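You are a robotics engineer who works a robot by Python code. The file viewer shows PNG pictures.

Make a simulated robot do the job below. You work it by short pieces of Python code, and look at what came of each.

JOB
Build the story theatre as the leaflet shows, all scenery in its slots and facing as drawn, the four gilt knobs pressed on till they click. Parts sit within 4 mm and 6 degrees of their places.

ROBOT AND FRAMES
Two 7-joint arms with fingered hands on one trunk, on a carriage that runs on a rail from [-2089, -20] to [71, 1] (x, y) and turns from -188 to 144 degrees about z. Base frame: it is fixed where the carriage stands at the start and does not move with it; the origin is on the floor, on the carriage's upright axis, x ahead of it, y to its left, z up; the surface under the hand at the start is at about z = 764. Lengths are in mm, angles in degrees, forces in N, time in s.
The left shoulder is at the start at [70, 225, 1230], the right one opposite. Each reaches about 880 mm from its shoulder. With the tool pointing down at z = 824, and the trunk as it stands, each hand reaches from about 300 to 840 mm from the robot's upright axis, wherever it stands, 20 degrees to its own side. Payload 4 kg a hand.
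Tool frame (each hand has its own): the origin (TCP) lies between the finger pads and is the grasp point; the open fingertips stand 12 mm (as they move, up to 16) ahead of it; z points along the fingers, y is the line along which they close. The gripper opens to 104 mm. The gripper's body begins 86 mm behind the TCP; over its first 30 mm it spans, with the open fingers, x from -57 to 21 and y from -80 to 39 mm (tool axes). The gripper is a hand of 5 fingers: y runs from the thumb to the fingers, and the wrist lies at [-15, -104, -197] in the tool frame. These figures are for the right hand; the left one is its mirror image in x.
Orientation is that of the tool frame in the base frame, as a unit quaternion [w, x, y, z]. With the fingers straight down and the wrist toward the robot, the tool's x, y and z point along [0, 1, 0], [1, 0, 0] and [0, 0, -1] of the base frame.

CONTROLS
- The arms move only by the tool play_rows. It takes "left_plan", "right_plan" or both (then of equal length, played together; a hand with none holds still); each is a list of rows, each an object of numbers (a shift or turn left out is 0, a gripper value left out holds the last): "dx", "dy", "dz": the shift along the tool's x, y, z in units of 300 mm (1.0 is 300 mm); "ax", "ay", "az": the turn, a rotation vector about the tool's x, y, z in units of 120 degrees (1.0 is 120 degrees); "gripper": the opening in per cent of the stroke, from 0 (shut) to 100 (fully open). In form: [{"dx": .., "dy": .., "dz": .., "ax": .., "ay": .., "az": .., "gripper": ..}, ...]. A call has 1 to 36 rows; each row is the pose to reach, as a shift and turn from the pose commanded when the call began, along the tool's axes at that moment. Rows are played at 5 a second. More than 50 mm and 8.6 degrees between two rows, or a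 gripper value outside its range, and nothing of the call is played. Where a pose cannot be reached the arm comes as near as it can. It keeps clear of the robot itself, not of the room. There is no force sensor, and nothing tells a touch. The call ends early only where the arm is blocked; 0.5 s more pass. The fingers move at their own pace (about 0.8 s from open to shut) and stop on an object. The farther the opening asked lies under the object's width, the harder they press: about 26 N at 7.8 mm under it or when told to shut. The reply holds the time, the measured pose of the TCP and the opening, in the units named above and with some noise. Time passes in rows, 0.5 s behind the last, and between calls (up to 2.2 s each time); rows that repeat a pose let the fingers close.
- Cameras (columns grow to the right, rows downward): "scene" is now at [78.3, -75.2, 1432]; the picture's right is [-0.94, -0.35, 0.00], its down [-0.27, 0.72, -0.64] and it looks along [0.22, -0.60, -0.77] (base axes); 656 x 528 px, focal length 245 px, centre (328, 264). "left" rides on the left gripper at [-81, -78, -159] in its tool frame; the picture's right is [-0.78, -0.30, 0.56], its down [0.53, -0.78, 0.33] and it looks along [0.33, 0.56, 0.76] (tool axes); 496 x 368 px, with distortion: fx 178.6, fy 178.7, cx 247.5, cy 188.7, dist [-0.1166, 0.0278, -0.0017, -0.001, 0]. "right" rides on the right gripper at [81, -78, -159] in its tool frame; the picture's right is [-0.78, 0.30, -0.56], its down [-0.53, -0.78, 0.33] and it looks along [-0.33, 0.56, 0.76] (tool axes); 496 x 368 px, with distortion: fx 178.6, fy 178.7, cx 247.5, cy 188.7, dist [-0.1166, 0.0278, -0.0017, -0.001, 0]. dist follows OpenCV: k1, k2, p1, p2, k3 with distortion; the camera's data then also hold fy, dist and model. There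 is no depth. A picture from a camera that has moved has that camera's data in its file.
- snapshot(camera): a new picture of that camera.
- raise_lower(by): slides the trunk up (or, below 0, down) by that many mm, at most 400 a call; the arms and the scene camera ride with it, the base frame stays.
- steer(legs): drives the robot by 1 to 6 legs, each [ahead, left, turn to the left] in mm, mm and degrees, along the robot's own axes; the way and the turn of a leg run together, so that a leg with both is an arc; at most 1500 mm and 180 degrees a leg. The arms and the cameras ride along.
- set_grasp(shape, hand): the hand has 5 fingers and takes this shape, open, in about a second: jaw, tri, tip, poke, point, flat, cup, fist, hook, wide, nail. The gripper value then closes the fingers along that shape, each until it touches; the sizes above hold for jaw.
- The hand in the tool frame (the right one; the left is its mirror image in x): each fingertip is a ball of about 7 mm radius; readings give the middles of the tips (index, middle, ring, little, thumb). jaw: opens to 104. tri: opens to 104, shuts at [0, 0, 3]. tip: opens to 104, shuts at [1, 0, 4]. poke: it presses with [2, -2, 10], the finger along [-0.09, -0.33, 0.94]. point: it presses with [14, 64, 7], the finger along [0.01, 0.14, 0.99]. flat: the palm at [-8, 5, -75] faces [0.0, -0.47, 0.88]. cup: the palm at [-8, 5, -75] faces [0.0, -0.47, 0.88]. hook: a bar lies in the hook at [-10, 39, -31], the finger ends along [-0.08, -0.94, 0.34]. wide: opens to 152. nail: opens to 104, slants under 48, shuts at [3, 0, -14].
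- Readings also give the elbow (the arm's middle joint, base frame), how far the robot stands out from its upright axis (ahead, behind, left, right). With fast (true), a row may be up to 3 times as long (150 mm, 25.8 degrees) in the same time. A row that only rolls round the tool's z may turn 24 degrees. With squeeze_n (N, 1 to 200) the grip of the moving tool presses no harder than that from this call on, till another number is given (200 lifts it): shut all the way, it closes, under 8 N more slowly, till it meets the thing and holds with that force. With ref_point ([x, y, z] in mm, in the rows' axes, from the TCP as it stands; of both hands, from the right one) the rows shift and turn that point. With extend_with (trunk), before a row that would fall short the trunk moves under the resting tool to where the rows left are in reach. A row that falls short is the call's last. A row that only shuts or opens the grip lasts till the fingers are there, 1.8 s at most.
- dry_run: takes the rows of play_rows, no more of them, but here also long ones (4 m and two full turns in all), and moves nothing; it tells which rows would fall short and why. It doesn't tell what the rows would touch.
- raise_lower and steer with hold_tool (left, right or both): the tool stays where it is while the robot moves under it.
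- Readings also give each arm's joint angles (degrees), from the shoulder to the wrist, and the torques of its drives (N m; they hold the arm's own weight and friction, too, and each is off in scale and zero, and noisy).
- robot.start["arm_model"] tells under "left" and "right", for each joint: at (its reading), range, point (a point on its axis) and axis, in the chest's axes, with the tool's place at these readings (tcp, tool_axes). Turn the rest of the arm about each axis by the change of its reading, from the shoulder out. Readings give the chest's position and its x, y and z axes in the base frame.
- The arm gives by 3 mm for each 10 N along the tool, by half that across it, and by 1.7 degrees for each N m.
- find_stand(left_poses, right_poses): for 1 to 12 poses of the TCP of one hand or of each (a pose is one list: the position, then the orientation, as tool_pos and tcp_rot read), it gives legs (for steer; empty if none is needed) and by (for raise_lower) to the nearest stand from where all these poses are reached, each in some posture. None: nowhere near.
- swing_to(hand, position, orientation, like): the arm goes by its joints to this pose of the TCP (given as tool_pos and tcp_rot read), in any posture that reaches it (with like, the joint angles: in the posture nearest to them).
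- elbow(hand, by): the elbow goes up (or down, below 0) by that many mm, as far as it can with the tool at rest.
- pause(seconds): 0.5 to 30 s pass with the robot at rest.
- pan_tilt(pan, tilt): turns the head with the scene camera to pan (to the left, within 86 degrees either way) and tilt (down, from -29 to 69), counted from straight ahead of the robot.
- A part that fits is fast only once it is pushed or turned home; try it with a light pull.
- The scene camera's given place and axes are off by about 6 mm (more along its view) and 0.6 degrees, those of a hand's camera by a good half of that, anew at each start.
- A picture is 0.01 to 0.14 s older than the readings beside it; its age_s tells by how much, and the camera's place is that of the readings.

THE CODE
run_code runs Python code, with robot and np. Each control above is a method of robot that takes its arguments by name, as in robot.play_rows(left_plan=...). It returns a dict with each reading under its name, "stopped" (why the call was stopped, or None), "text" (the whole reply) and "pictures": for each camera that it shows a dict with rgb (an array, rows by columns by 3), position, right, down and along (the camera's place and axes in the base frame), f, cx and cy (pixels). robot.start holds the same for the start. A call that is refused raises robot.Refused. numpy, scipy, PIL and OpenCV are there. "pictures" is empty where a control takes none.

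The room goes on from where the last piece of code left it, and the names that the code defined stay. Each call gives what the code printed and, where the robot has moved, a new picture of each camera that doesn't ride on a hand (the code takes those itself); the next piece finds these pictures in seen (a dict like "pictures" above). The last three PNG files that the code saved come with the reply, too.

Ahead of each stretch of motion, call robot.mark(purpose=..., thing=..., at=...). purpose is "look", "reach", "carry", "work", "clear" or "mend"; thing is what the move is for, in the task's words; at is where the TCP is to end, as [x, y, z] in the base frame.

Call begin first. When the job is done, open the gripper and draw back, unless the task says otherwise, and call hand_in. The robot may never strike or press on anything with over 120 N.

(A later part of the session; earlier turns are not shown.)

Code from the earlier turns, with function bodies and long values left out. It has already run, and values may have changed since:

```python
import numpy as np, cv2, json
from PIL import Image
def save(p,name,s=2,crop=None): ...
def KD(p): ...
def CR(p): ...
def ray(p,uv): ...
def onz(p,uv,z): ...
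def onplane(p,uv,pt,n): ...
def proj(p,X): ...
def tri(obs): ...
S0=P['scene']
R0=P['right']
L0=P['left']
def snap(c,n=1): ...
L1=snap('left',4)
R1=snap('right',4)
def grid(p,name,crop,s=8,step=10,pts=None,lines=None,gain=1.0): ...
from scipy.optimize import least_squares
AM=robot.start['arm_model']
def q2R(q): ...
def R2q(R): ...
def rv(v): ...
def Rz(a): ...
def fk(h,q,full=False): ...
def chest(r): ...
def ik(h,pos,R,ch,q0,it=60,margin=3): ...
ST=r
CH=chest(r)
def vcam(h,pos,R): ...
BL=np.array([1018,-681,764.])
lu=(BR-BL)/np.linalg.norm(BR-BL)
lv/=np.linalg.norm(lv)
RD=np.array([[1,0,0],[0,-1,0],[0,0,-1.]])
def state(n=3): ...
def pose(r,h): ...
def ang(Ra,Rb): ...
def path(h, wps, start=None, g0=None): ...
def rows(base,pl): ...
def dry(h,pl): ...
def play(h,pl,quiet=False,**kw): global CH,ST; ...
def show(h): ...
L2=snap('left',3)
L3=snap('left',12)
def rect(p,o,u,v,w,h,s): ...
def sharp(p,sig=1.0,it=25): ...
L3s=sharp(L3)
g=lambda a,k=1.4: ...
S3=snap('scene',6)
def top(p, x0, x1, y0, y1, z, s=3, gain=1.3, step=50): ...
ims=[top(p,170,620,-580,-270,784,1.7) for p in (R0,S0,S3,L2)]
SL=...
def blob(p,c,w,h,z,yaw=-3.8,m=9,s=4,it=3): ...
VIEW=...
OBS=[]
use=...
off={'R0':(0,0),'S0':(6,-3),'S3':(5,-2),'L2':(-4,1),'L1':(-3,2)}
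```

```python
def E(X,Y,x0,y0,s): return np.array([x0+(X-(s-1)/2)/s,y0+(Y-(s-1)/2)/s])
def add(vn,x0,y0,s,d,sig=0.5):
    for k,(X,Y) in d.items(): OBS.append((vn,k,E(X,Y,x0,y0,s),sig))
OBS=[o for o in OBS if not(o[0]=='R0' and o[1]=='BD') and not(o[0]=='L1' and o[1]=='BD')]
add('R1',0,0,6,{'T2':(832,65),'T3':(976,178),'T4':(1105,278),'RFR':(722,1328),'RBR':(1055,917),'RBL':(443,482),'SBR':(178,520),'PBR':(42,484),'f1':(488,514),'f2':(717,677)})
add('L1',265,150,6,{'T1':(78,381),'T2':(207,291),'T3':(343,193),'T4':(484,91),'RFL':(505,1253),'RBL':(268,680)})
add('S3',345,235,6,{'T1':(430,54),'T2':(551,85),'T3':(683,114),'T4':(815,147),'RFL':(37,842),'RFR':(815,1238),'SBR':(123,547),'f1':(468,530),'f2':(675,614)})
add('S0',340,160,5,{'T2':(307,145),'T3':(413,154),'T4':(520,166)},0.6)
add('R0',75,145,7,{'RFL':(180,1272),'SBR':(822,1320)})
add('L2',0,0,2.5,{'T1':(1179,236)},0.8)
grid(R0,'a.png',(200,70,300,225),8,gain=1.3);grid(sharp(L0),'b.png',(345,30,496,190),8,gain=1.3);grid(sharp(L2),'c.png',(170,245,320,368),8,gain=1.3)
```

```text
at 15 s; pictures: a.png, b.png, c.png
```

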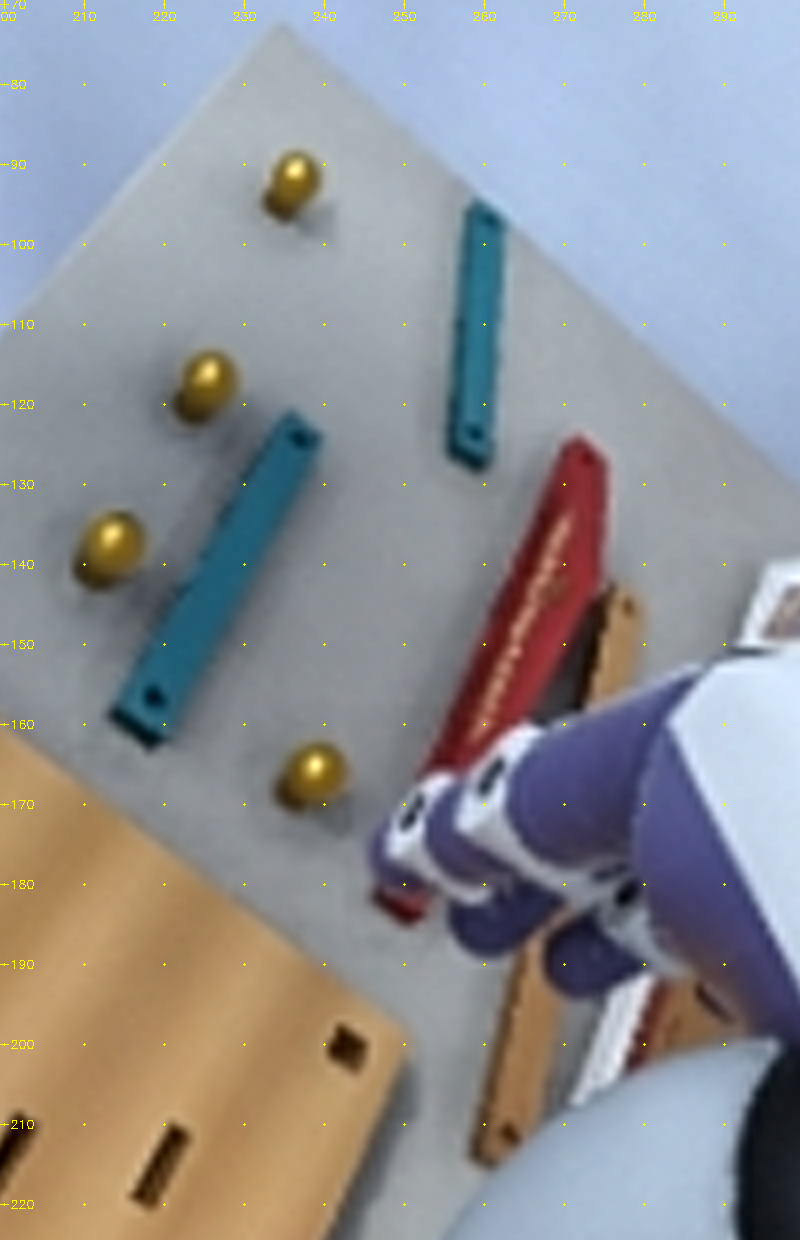

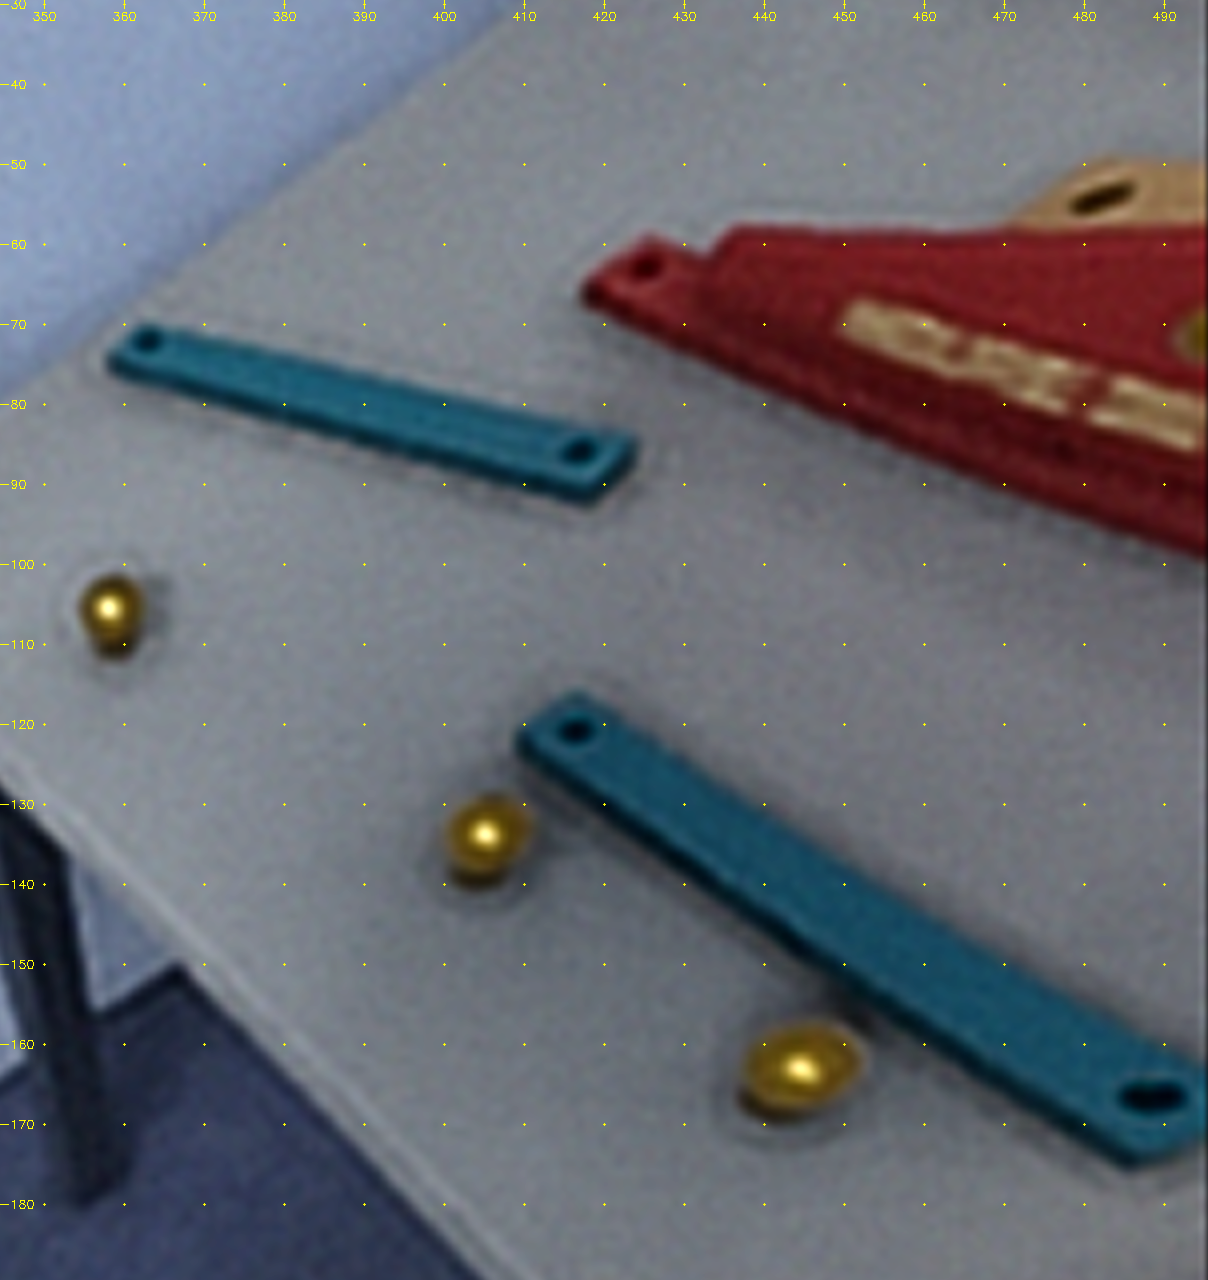

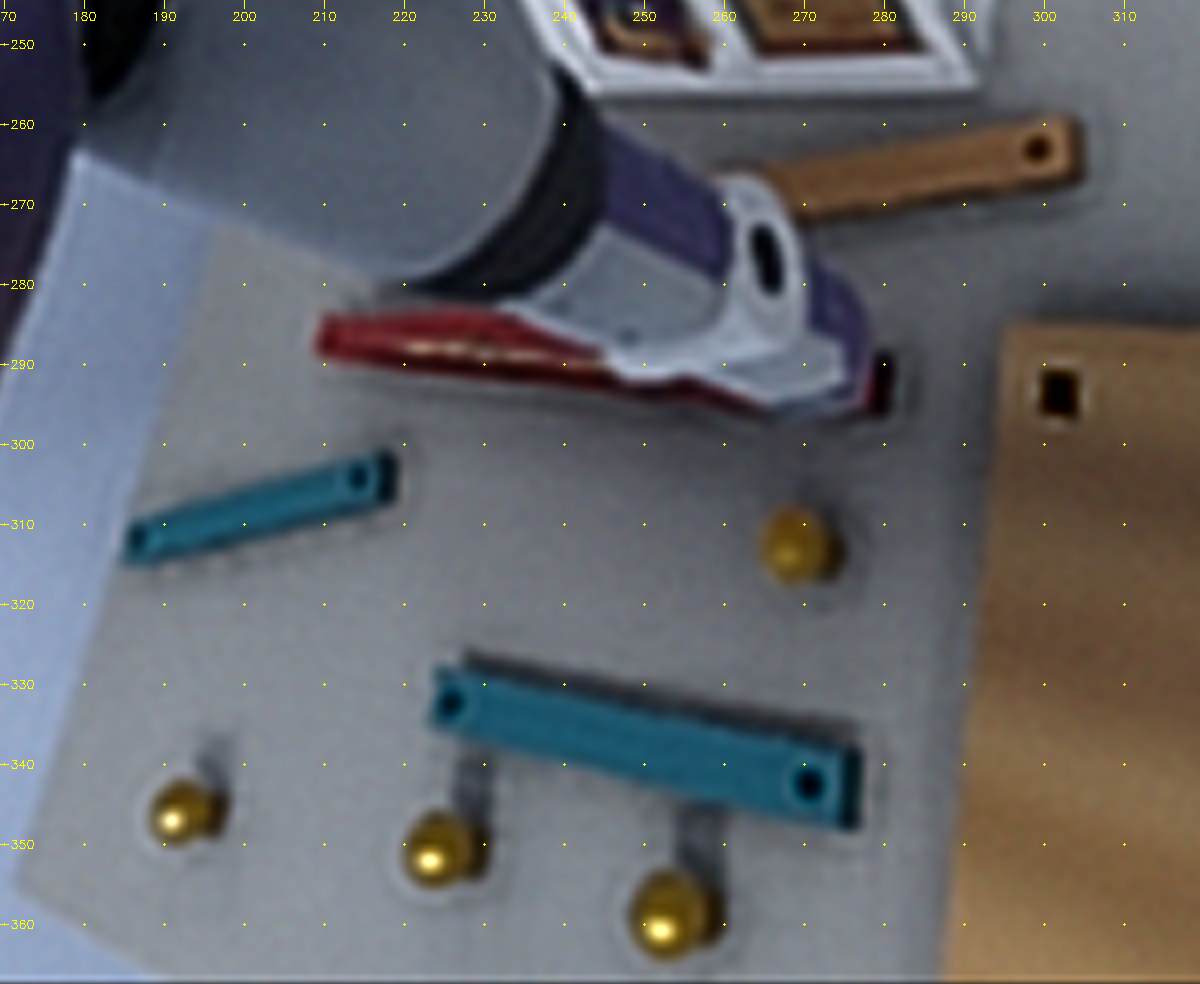

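```python
add('R0',200,70,8,{'A1':(299,437),'A2':(155,696),'B1':(488,219),'B2':(474,433),'H1':(585,459),'M1':(629,606),'M2':(509,1134),'K1':(296,179),'K2':(210,380),'K3':(115,542),'K4':(317,772)},0.3)
add('L0',345,30,8,{'B1':(148,341),'B2':(579,452),'A1':(575,731),'A2':(1153,1097),'H1':(646,267),'M1':(1102,198),'K1':(112,608),'K2':(487,834),'K3':(802,1066)},0.3)
add('L2',170,245,8,{'B1':(137,538),'B2':(358,478),'A1':(451,703),'A2':(809,783),'M2':(1037,149),'K1':(181,812),'K2':(437,850),'K3':(667,915),'K4':(795,546)},0.3)
add('L3',0,0,2.5,{'M1':(609,755)},0.5)
CAL={c:np.zeros(6) for c in ('scene','left','right')}
def cor(p,c,x=None,dv=None):
    x=CAL[c] if x is None else x
    M=CR(p);q=dict(p);pos=np.array(p['position'],float)+M.T@x[:3];M=rv(x[3:6]).T@M
    if dv is not None: pos=pos+dv[:3];M=M@rv(dv[3:]).T
    q['position']=pos;q['right'],q['down'],q['along']=M;return q
PTS={};DV={}
def fproj(p,X):
    c=(X-p['position'])@np.array([p['right'],p['down'],p['along']]).T;x=c[:,0]/c[:,2];y=c[:,1]/c[:,2]
    if 'dist' in p:
        k1,k2,p1,p2,k3=p['dist'];r2=x*x+y*y;k=1+k1*r2+k2*r2*r2
        x,y=x*k+2*p1*x*y+p2*(r2+2*x*x),y*k+p1*(r2+2*y*y)+2*p2*x*y
    return np.c_[p['f']*x+p['cx'],p.get('fy',p['f'])*y+p['cy']]
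def BA(verbose=True,extra=None):
    cnt={}
    for o in OBS: cnt[o[1]]=cnt.get(o[1],0)+1
    names=[k for k in cnt if cnt[k]>1];ix={k:i for i,k in enumerate(names)};vs=[v for v in VIEW if any(o[0]==v and o[1] in ix for o in OBS)]
    X0=np.array([PTS[k] if k in PTS else tri([(VIEW[o[0]][1],o[2]) for o in OBS if o[1]==k])[0] for k in names])
    byv={v:[o for o in OBS if o[0]==v and o[1] in ix] for v in vs}
    byv={v:(np.array([ix[o[1]] for o in L]),np.array([o[2] for o in L]),np.array([o[3] for o in L])) for v,L in byv.items()}
    cs=['scene','left','right'];nv=len(vs);sl=[ix[k] for k in SL if k in ix]
    def f(x,det=False):
        cal=x[:18].reshape(3,6);st=x[18:21];zs=x[21];dv=x[22:22+6*nv].reshape(nv,6);X=x[22+6*nv:].reshape(-1,3);r=[];D={}
        for i,v in enumerate(vs):
            c,p,stand=VIEW[v];q=cor(p,c,cal[cs.index(c)],dv[i]);I,U,S=byv[v];Y=X[I]
            if stand==0: Y=Y@Rz(st[2]).T+[st[0],st[1],0]
            e=fproj(q,Y)-U;D[v]=e;r.append((e/S[:,None]).ravel())
        r+= [cal[0]/[4,4,6,.5,.5,.5],cal[1]/[2,2,3.5,.3,.3,.3],cal[2]/[2,2,3.5,.3,.3,.3],st/[.7,.7,.07],(dv/[.35,.35,.35,.04,.04,.04]).ravel(),(X[sl,2]-zs)/0.1]
        if extra: r.append(extra({k:X[i] for k,i in ix.items()}))
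        return D if det else np.concatenate(r)
    x0=np.r_[np.concatenate([CAL[c] for c in cs]),0,0,0,784,np.zeros(6*nv),X0.ravel()]
    s=least_squares(f,x0,loss='soft_l1',f_scale=2.0,x_scale='jac');x=s.x
    sd=np.sqrt(np.diag(np.linalg.pinv(s.jac.T@s.jac)))
    for i,c in enumerate(cs): CAL[c]=x[6*i:6*i+6];print(c,np.round(CAL[c],2).tolist(),np.round(sd[6*i:6*i+6],2).tolist())
    print('stand',np.round(x[18:21],2).tolist(),'zs',round(x[21],1),round(sd[21],2),'cost',round(s.cost,1),len(s.fun))
    for i,v in enumerate(vs): DV[v]=x[22+6*i:28+6*i]
    for k,i in ix.items():
        PTS[k]=x[22+6*nv+3*i:25+6*nv+3*i]
        if verbose: print(k,PTS[k],sd[22+6*nv+3*i:25+6*nv+3*i],end=' | ')
    D=f(x,True);print();print({v:round(float(np.sqrt((e**2).mean())),2) for v,e in D.items()})
    for v,e in D.items():
        for j,i in enumerate(byv[v][0]):
            if np.linalg.norm(e[j])>3*byv[v][2][j]: print('outlier',v,names[i],e[j])
BA()
def V(v): return cor(VIEW[v][1],VIEW[v][0],dv=DV.get(v))
```

```text
scene [1.3, -1.43, 1.34, -0.09, 0.35, 0.07] [2.27, 2.62, 1.59, 0.19, 0.16, 0.11]
left [-0.09, -1.43, 6.89, -0.4, 0.0, -0.1] [1.47, 1.35, 1.25, 0.12, 0.13, 0.1]
right [1.21, 1.33, 2.13, -0.25, 0.04, -0.04] [1.32, 1.45, 1.48, 0.14, 0.13, 0.11]
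stand [-0.12, 0.26, 0.0] zs 794.2 2.43 cost 16.9 289
F1 [ 462.  -476.5  794.2] [1.6 1.7 2.4] | CO [ 379.4 -470.8  794.2] [1.3 1.6 2.4] | F2 [ 296.6 -465.1  794.2] [1.1 1.5 2.4] | MO [ 437.2 -428.7  794.2] [1.4 1.5 2.4] | FX [ 338.8 -377.7  794.2] [1.2 1.4 2.4] | C1 [ 515.  -345.9  794.2] [1.7 1.4 2.4] | C2 [ 272.  -329.2  794.2] [1.  1.2 2.4] | PFL [ 550.8 -348.5  794.2] [1.8 1.5 2.4] | PFR [ 236.4 -326.7  794.2] [1.  1.2 2.4] | PBL [ 538.7 -523.   794.2] [1.9 1.9 2.4] | PBR [ 223.7 -502.4  794.2] [1.2 1.6 2.4] | BD [ 380.9 -512.7  794.2] [1.4 1.8 2.4] | T2 [  94.  -734.5 1023.9] [1.6 2.2 2.2] | T3 [  34.7 -744.8 1025.1] [1.6 2.3 2.2] | T4 [ -23.7 -755.1 1024.6] [1.6 2.4 2.3] | RFR [-175.  -379.5  795.9] [1.5 1.8 4.3] | RBL [ 187.3 -617.2  789.4] [2.5 2.4 4.3] | SBR [ 200.9 -522.1  794.9] [1.3 1.8 2.7] | f1 [  52.4 -533.1  934. ] [1.6 1.9 2.8] | f2 [ -36.5 -538.6  934.4] [1.5 2.1 2.9] | T1 [ 153.2 -725.  1023.9] [1.5 2.  2. ] | RFL [ 171.5 -360.4  789.2] [1.1 1.4 3.2] | A1 [ 807.2 -399.6  778.1] [2.9 2.  2.6] | A2 [ 631.6 -402.5  780.5] [2.1 1.7 2.5] | B1 [1069.  -430.4  776.2] [4.5 2.5 3. ] | B2 [ 898.4 -475.9  777.6] [3.4 2.3 2.7] | H1 [ 949.3 -540.6  776.3] [4.  2.9 3.2] | M1 [ 868.6 -591.2  779.3] [3.2 2.  2.4] | M2 [ 557.3 -611.6  777. ] [4.1 3.7 6.5] | K1 [ 955.4 -331.4  784.7] [3.7 2.1 2.8] | K2 [ 789.1 -352.9  787. ] [2.8 1.8 2.6] | K3 [ 676.2 -357.8  788.6] [2.3 1.6 2.5] | K4 [ 642.1 -471.6  787.9] [4.7 2.1 5.8] | 
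{'R0': 0.11, 'S0': 0.08, 'L0': 0.07, 'S3': 0.13, 'L1': 0.15, 'L2': 0.09, 'R1': 0.24, 'L3': 0.09}
at 15 s; pictures: none, as the robot has not moved
```

```python
s3,r1,l1=V('S3'),V('R1'),V('L1')
def T2(a,b,c=None):
    ob=[]
    if a: ob.append((s3,E(*a,345,235,6)))
    if b: ob.append((r1,E(*b,0,0,6)))
    if c: ob.append((l1,E(*c,265,150,6)))
    return tri(ob)
print('BD TL front',T2((325,294),(324,108),(243,724)))
print('BD TR front',T2((977,535),(1058,680),(1068,372)))
print('BD TR back',T2((977,522),(1067,663),(1050,350)))
print('cur2 TL back',T2((868,617),(862,678),(1097,633)))
print('cur2 TR front',T2((1042,703),(1005,805)))
print('cur1 TR back',T2((368,419),(249,230),(415,875)))
print('cottage window',T2((340,752),(338,786)))
print('moon top tip',T2((690,462),(810,527)),'moon low',T2((698,508),(838,609)))
print('fox tail',T2((512,979),(417,1035),(1085,1146)))
print('moose nose',T2((735,906),(730,1005),(1170,840)))
a=onz(r1,E(178,520,0,0,6),794.2);o,d=ray(r1,E(237,567,0,0,6));t=((a-o)[:2]@d[:2])/(d[:2]@d[:2]);print('stage bottom',a,o+t*d)
a=onz(s3,E(37,842,345,235,6),792);o,d=ray(s3,E(60,868,345,235,6));t=((a-o)[:2]@d[:2])/(d[:2]@d[:2]);print('rack bottom',a,o+t*d)
def front(p,c,yaw,w,z0,z1,s=4,gain=1.4,step=20):
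    u=Rz(yaw)@[-1,0,0];o=np.array([c[0],c[1],z0])-u*w/2
    im=np.ascontiguousarray(g(rect(p,o,u,np.array([0,0,1.]),w,z1-z0,s),gain))
    for a in range(-int(w/2)//step*step+step,int(w/2),step):
        cv2.putText(im,str(a),(int((a+w/2)*s)-8,10),0,0.35,(0,255,255),1)
        for z in range(-(-z0//step)*step,z1,step): cv2.circle(im,(int((a+w/2)*s),int((z1-z)*s)),1,(0,255,255),-1)
    for z in range(-(-z0//step)*step,z1,step): cv2.putText(im,str(z),(0,int((z1-z)*s)+4),0,0.35,(0,255,255),1)
    return im
Image.fromarray(np.vstack([front(p,(8,-532),3.15,380,780,1010,3) for p in (s3,r1)])).save('a.png')
Image.fromarray(np.vstack([front(p,(12,-605),3.15,380,780,1010,3) for p in (s3,r1)])).save('b.png')
```

```text
BD TL front (array([ 150.6, -593. ,  975.1]), [0.7, 0.6, 0.2])
BD TR front (array([-127.4, -608.2,  976.6]), [1.4, 1.1, 0.7])
BD TR back (array([-126.1, -614.7,  978.9]), [0.9, 0.7, 0.7])
cur2 TL back (array([ -90.2, -543.5,  983.5]), [1.6, 1.1, 0.7])
cur2 TR front (array([-152.6, -538.7,  984.5]), [1.3, 1.3])
cur1 TR back (array([ 109.9, -532. ,  981.3]), [0.6, 0.8, 0.7])
cottage window (array([  61.9, -457.2,  829.9]), [0.6, 0.6])
moon top tip (array([ -21.4, -599.2,  960.6]), [0.5, 0.5]) moon low (array([ -36.4, -601. ,  929.9]), [0.4, 0.4])
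fox tail (array([ -33.1, -397.4,  839.2]), [0.8, 0.8, 0.8])
moose nose (array([-104.3, -471.7,  851.9]), [3.3, 2.5, 2.0])
stage bottom [ 201.6 -522.5  794.2] [ 197.9 -530.   770.2]
rack bottom [ 171.  -358.8  792. ] [ 157.6 -361.4  767.7]
at 15 s; pictures: a.png, b.png
```

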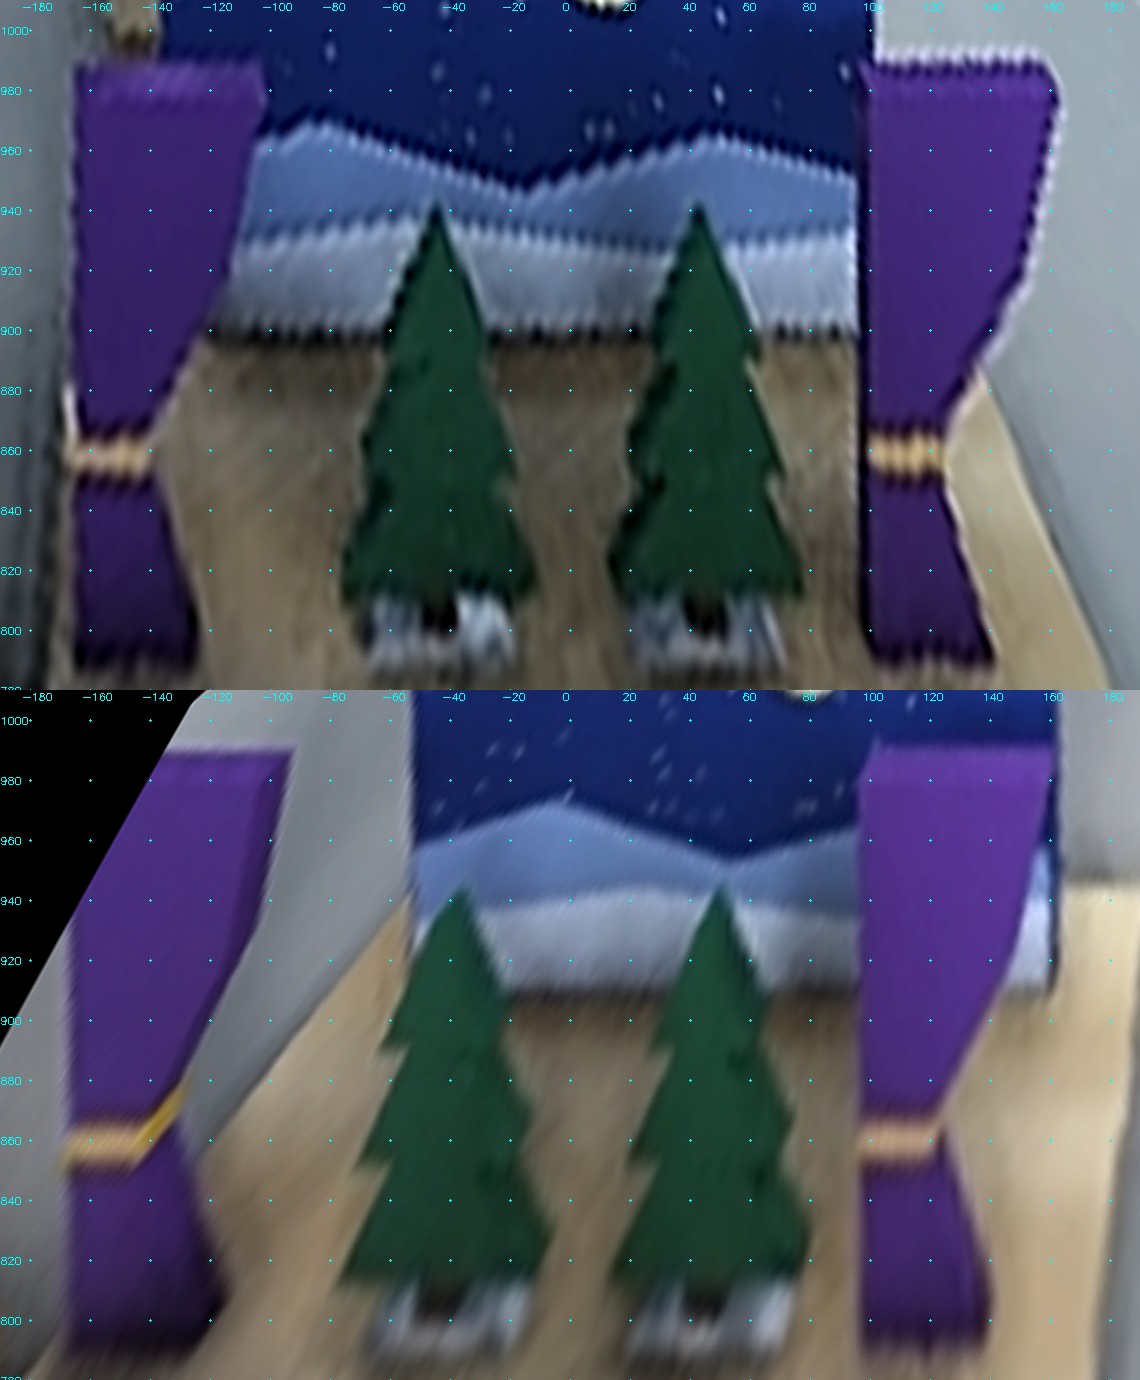

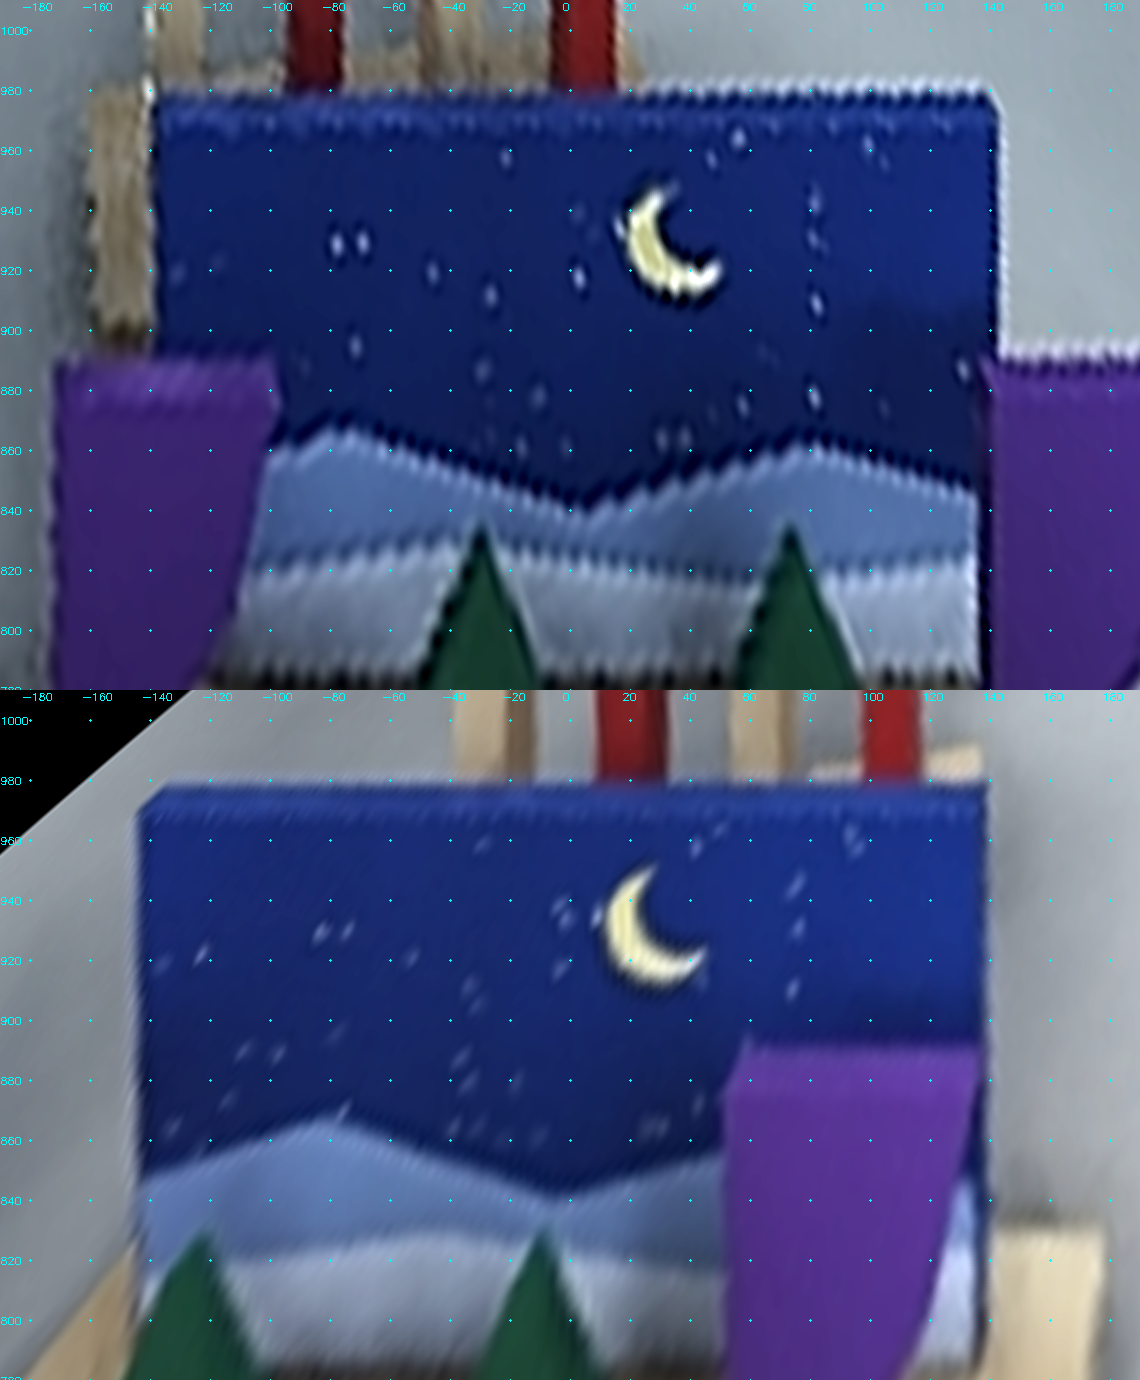

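```python
def TR(yaw,roll=0,pitch=0):
    # yaw about z; roll about the closing axis (+: fingers point toward +x); pitch (+: fingers point away from the robot)
    return Rz(yaw)@rv([-pitch,0,0])@rv([0,-roll,0])@RD
print(TR(0,30)[:,2],TR(0,0,30)[:,2])
def bestik(h,pos,R,ch=None,n=6,seed=0):
    ch=ch or CH;rg=np.array(AM[h]['range']);rn=np.random.default_rng(seed);best=(-99,None)
    for i in range(n):
        q0=np.array([30,45,-20,90,0,-60,30.])+rn.normal(0,1,7)*[30,25,40,25,50,30,50]
        q,e=ik(h,pos,R,ch,np.clip(q0,rg[:,0]+5,rg[:,1]-5))
        m=min((q-rg[:,0]).min(),(rg[:,1]-q).min()) if e<1 else -e
        if m>best[0]: best=(m,q)
    return best
POS={'BDr':((12,-604,965),3.15),'F1r':((52,-536,900),3.15),'F2r':((-36,-541,900),3.15),'COr':((78,-461,850),3.15),'MOr':((-55,-468,850),3.15),'FXr':((10,-398,825),3.15),'C1r':((145,-528,965),3.15),'C2r':((-118,-543,965),3.15),
'BD':((381,-513,1000),-3.8),'F1':((462,-476,930),-3.8),'F2':((297,-465,930),-3.8),'CO':((379,-471,880),-3.8),'MO':((437,-429,880),-3.8),'FX':((339,-378,850),-3.8),'C1':((510,-346,1000),-3.8),'C2':((277,-329,1000),-3.8)}
for h in ('left','right'):
    for k,(p,y) in POS.items(): print(h,k,[int(bestik(h,p,TR(y,ro))[0]) for ro in (-40,-20,0,20,40)])
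```

```text
[ 0.5  0.  -0.9] [ 0.  -0.5 -0.9]
left BDr [32, 29, 22, 10, -29]
left F1r [40, 38, 31, 21, 7]
left F2r [29, 26, 17, 4, -53]
left COr [45, 42, 34, 21, 13]
left MOr [29, 26, 16, 3, -63]
left FXr [39, 37, 29, 14, 5]
left C1r [38, 36, 29, 17, 12]
left C2r [20, 14, 4, -90, -99]
left BD [48, 38, 31, 28, 23]
left F1 [58, 47, 37, 31, 31]
left F2 [39, 30, 25, 26, 23]
left CO [56, 43, 36, 33, 37]
left MO [57, 43, 33, 28, 30]
left FX [43, 31, 24, 23, 29]
left C1 [40, 29, 17, 8, 5]
left C2 [9, -10, -31, -21, 5]
right BDr [17, 23, 36, 44, 48]
right F1r [17, 22, 36, 40, 44]
right F2r [21, 29, 37, 38, 44]
right COr [16, 22, 35, 37, 41]
right MOr [26, 34, 31, 33, 40]
right FXr [19, 29, 30, 29, 35]
right C1r [6, 12, 24, 39, 39]
right C2r [16, 24, 28, 31, 38]
right BD [-99, -91, -66, 6, 14]
right F1 [-99, -99, -99, -97, -37]
right F2 [-87, -32, 10, 20, 26]
right CO [-99, -99, -71, 5, 12]
right MO [-99, -99, -98, -77, 3]
right FX [-99, -87, -16, 12, 19]
right C1 [-99, -99, -99, -99, -99]
right C2 [-73, -27, 6, 13, 25]
at 15 s; pictures: none, as the robot has not moved
```

```python
def shot(name,c,n=6):
    p=snap(c,n);VIEW[name]=(c,p,1);return cor(p,c)
robot.mark(purpose="reach",thing="backdrop",at=[12,-604,958])
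pl=path('left',[((720,-570,960),None,70,35),((450,-490,1000),TR(0,0),45)])
pl2=path('left',[((200,-570,1060),TR(3,0),45),((12,-604,1025),TR(3.15,0),45,35)],start=pl[-1][:2])
print(dry('left',pl+pl2))
play('left',pl);a=shot('L4','left');
play('left',pl2);b=shot('L5','left');c=shot('R5','right');d=shot('S5','scene')
save(a,'a.png',2.5);save(b,'b.png',2.5);grid(d,'c.png',(330,150,540,400),5,gain=1.3)
print(ST['left_fingertips'])
```

```text
every row is in reach
left fingertips at the last pose, as now bent (base frame): [[10.0, -662.0, 1022.0], [27.0, -662.0, 1021.0], [44.0, -662.0, 1025.0], [58.0, -659.0, 1044.0], [9.0, -545.0, 1023.0]]
left t 17.2 pos [ 451.5 -491.3 1001. ] err [ 1.5 -1.3  1. ] rot err [-0.11, -0.34, -0.23] open 47.1 q [43.3, 71.2, -58.7, 112.3, 47.8, -52.9, 42.0] tq [8.47, 5.1, 5.23, 1.96, -0.45, 0.53, -0.05] elb [619.0, -110.4, 1243.0] chestz 1329.1
left t 20.4 pos [  12.3 -606.7 1026.3] err [ 0.3 -2.7  1.3] rot err [0.12, -0.11, -0.29] open 47.1 q [62.4, -1.0, -71.6, 76.9, 24.4, -85.3, 66.0] tq [14.46, -2.5, 4.19, 4.29, -1.09, 0.32, 0.02] elb [300.5, -350.2, 1177.6] chestz 1330.3
[[-5.7, 31.1, 4.3], [10.9, 29.7, 3.5], [25.9, 30.8, 0.1], [43.9, 33.2, -12.3], [-0.1, -31.6, 2.9]]
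at 20 s; pictures: scene, a.png, b.png, c.png
```

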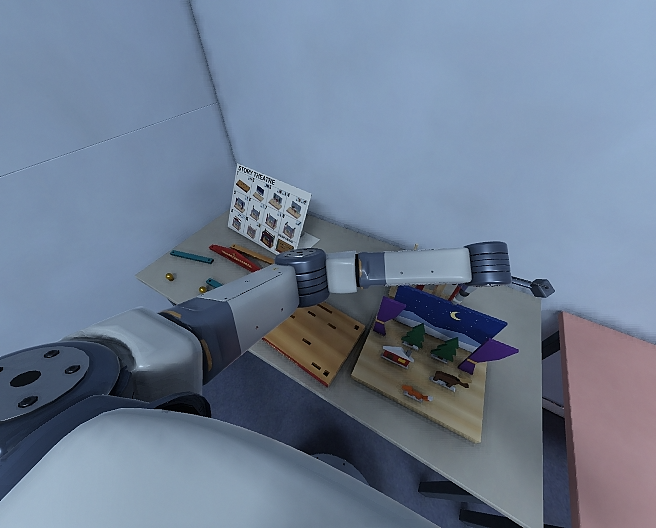

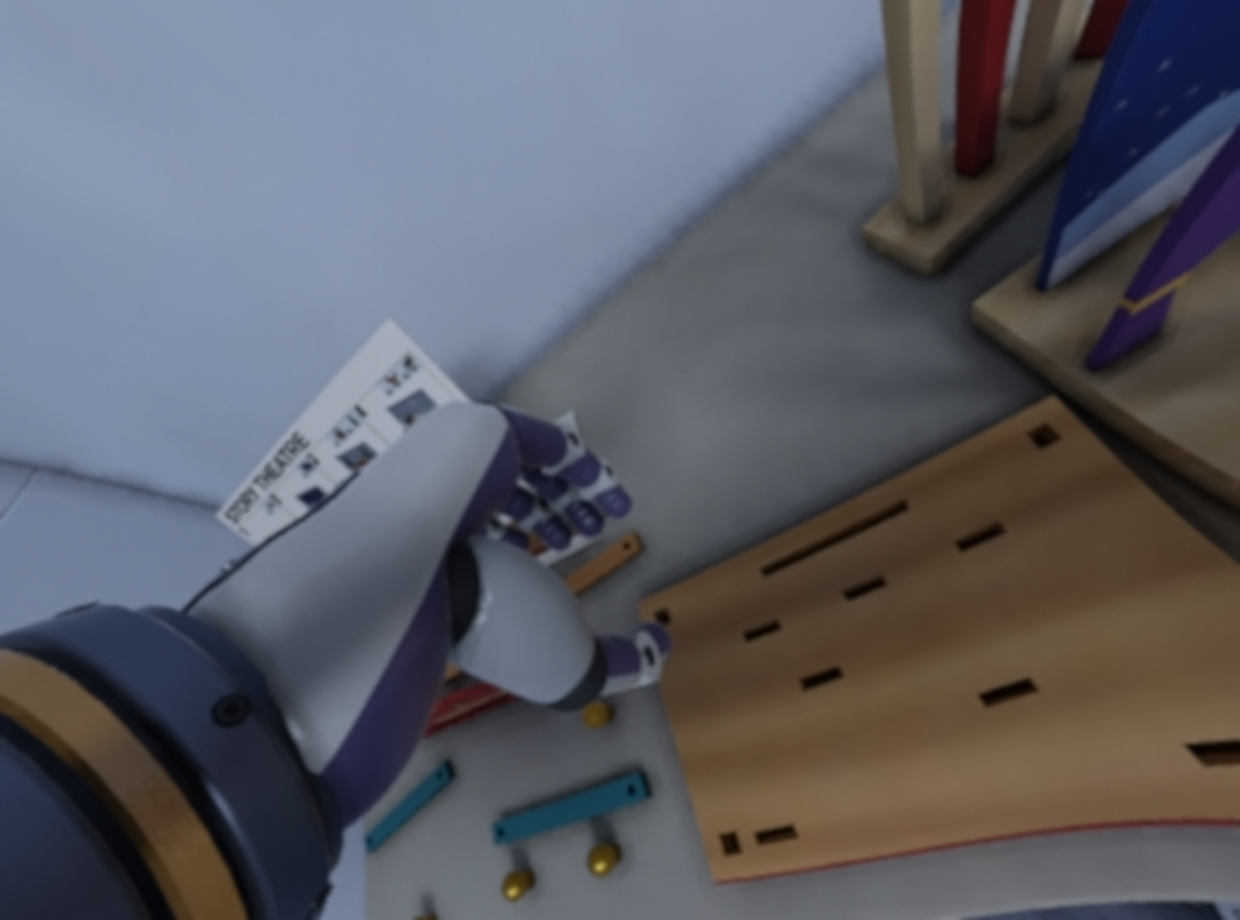

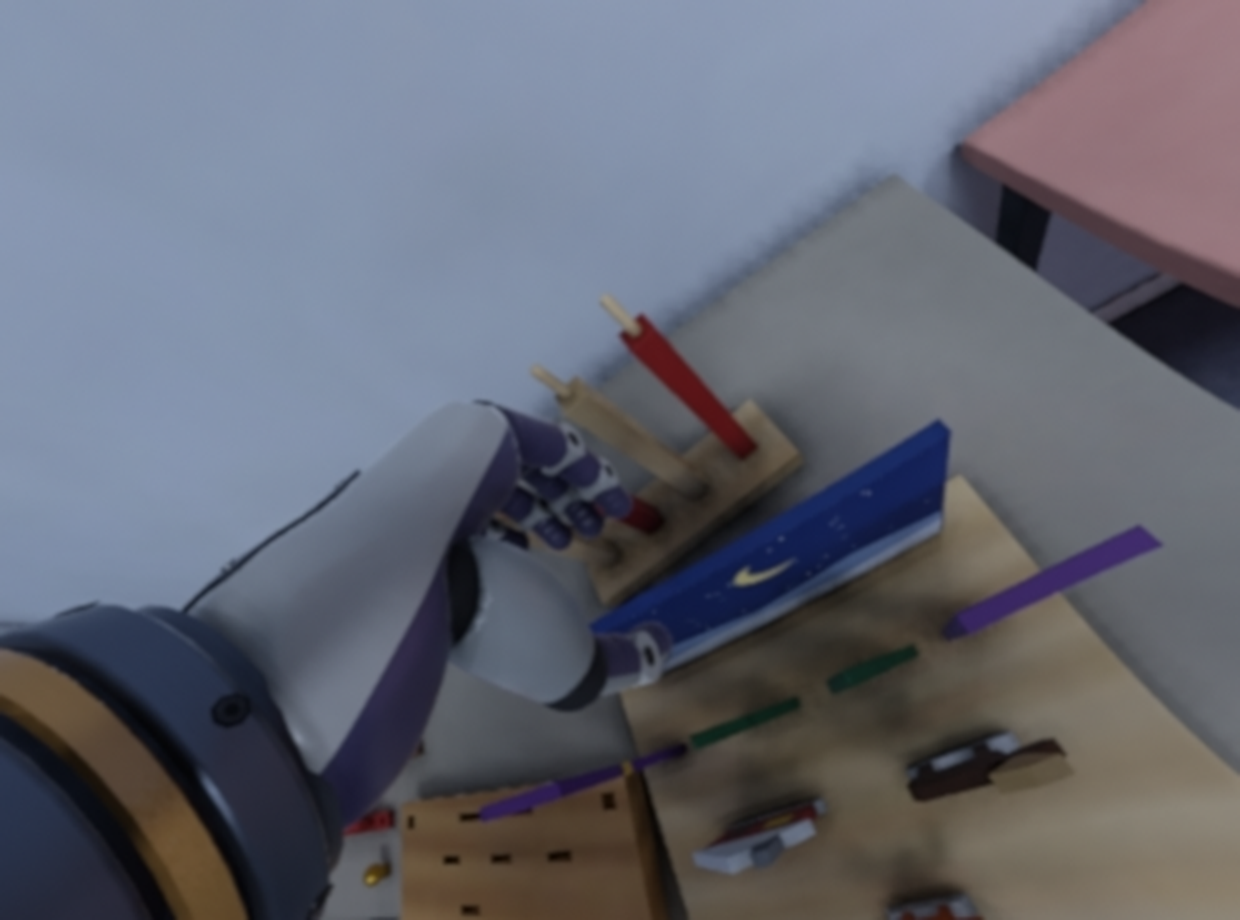

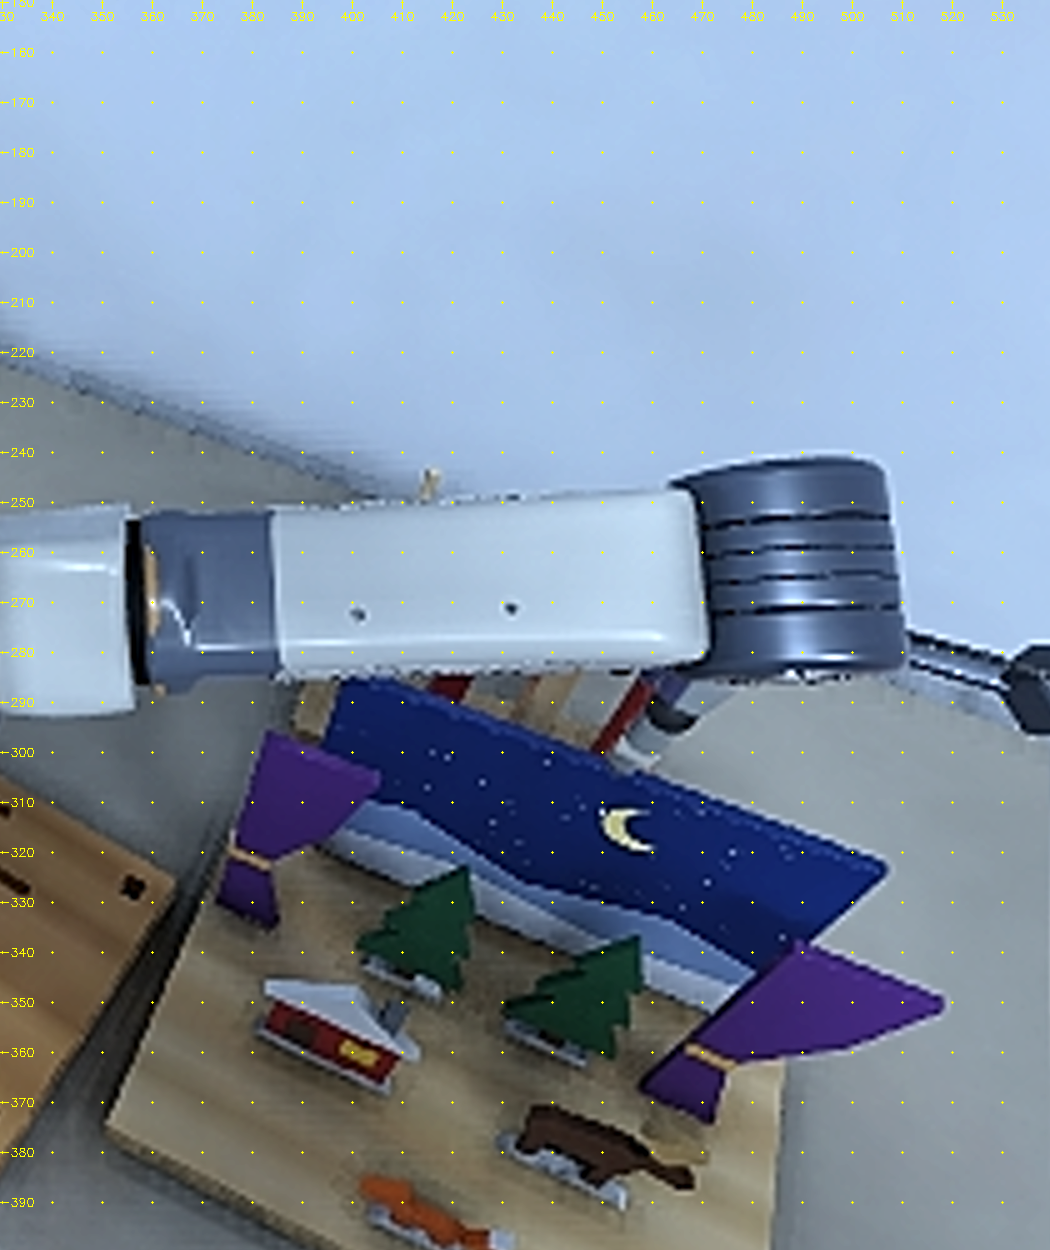

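```python
def addslots(vn,ks,sig=0.25,pr=True):
    p=V(vn)
    for k in ks:
        w,h=SL[k][2:];b=blob(p,PTS[k],w,h,PTS[k][2],m=7)
        if b:
            OBS.append((vn,k,b[1],sig))
            if pr: print(vn,k,b[0][:2]-PTS[k][:2],round(b[2]))
addslots('L4',['BD','F1','CO','F2','MO','FX','C1','PFL','PBR']);addslots('L5',['F1','CO','F2','PBR','PBL'],0.35)
grid(sharp(V('L4')),'a.png',(130,200,330,368),7,gain=1.3,pts=[PTS[k] for k in ('A1','A2','B1','B2','K2','K3','K4','M2')])
grid(sharp(V('L5')),'b.png',(200,105,480,368),5,gain=1.3,pts=[PTS[k] for k in ('T3','T4','RBL','SBR','f1','f2')])
grid(V('R5'),'c.png',(0,0,200,130),7,gain=1.3)
```

```text
L4 BD [3.3 0.7] 940
L4 F1 [3.4 0.9] 222
L4 CO [3.1 0.6] 221
L4 F2 [3.1 0.4] 228
L4 MO [2.9 1. ] 226
L4 FX [2.4 0.5] 229
L4 C1 [2.7 1.4] 236
L4 PFL [2.4 1.9] 188
L4 PBR [3.8 0.5] 180
L5 F1 [-0.6  0.8] 199
L5 CO [-1.1  0.6] 217
L5 F2 [0.3 0.7] 234
L5 PBR [1.4 1.4] 195
L5 PBL [-2.1  1.7] 189
at 20 s; pictures: a.png, b.png, c.png
```

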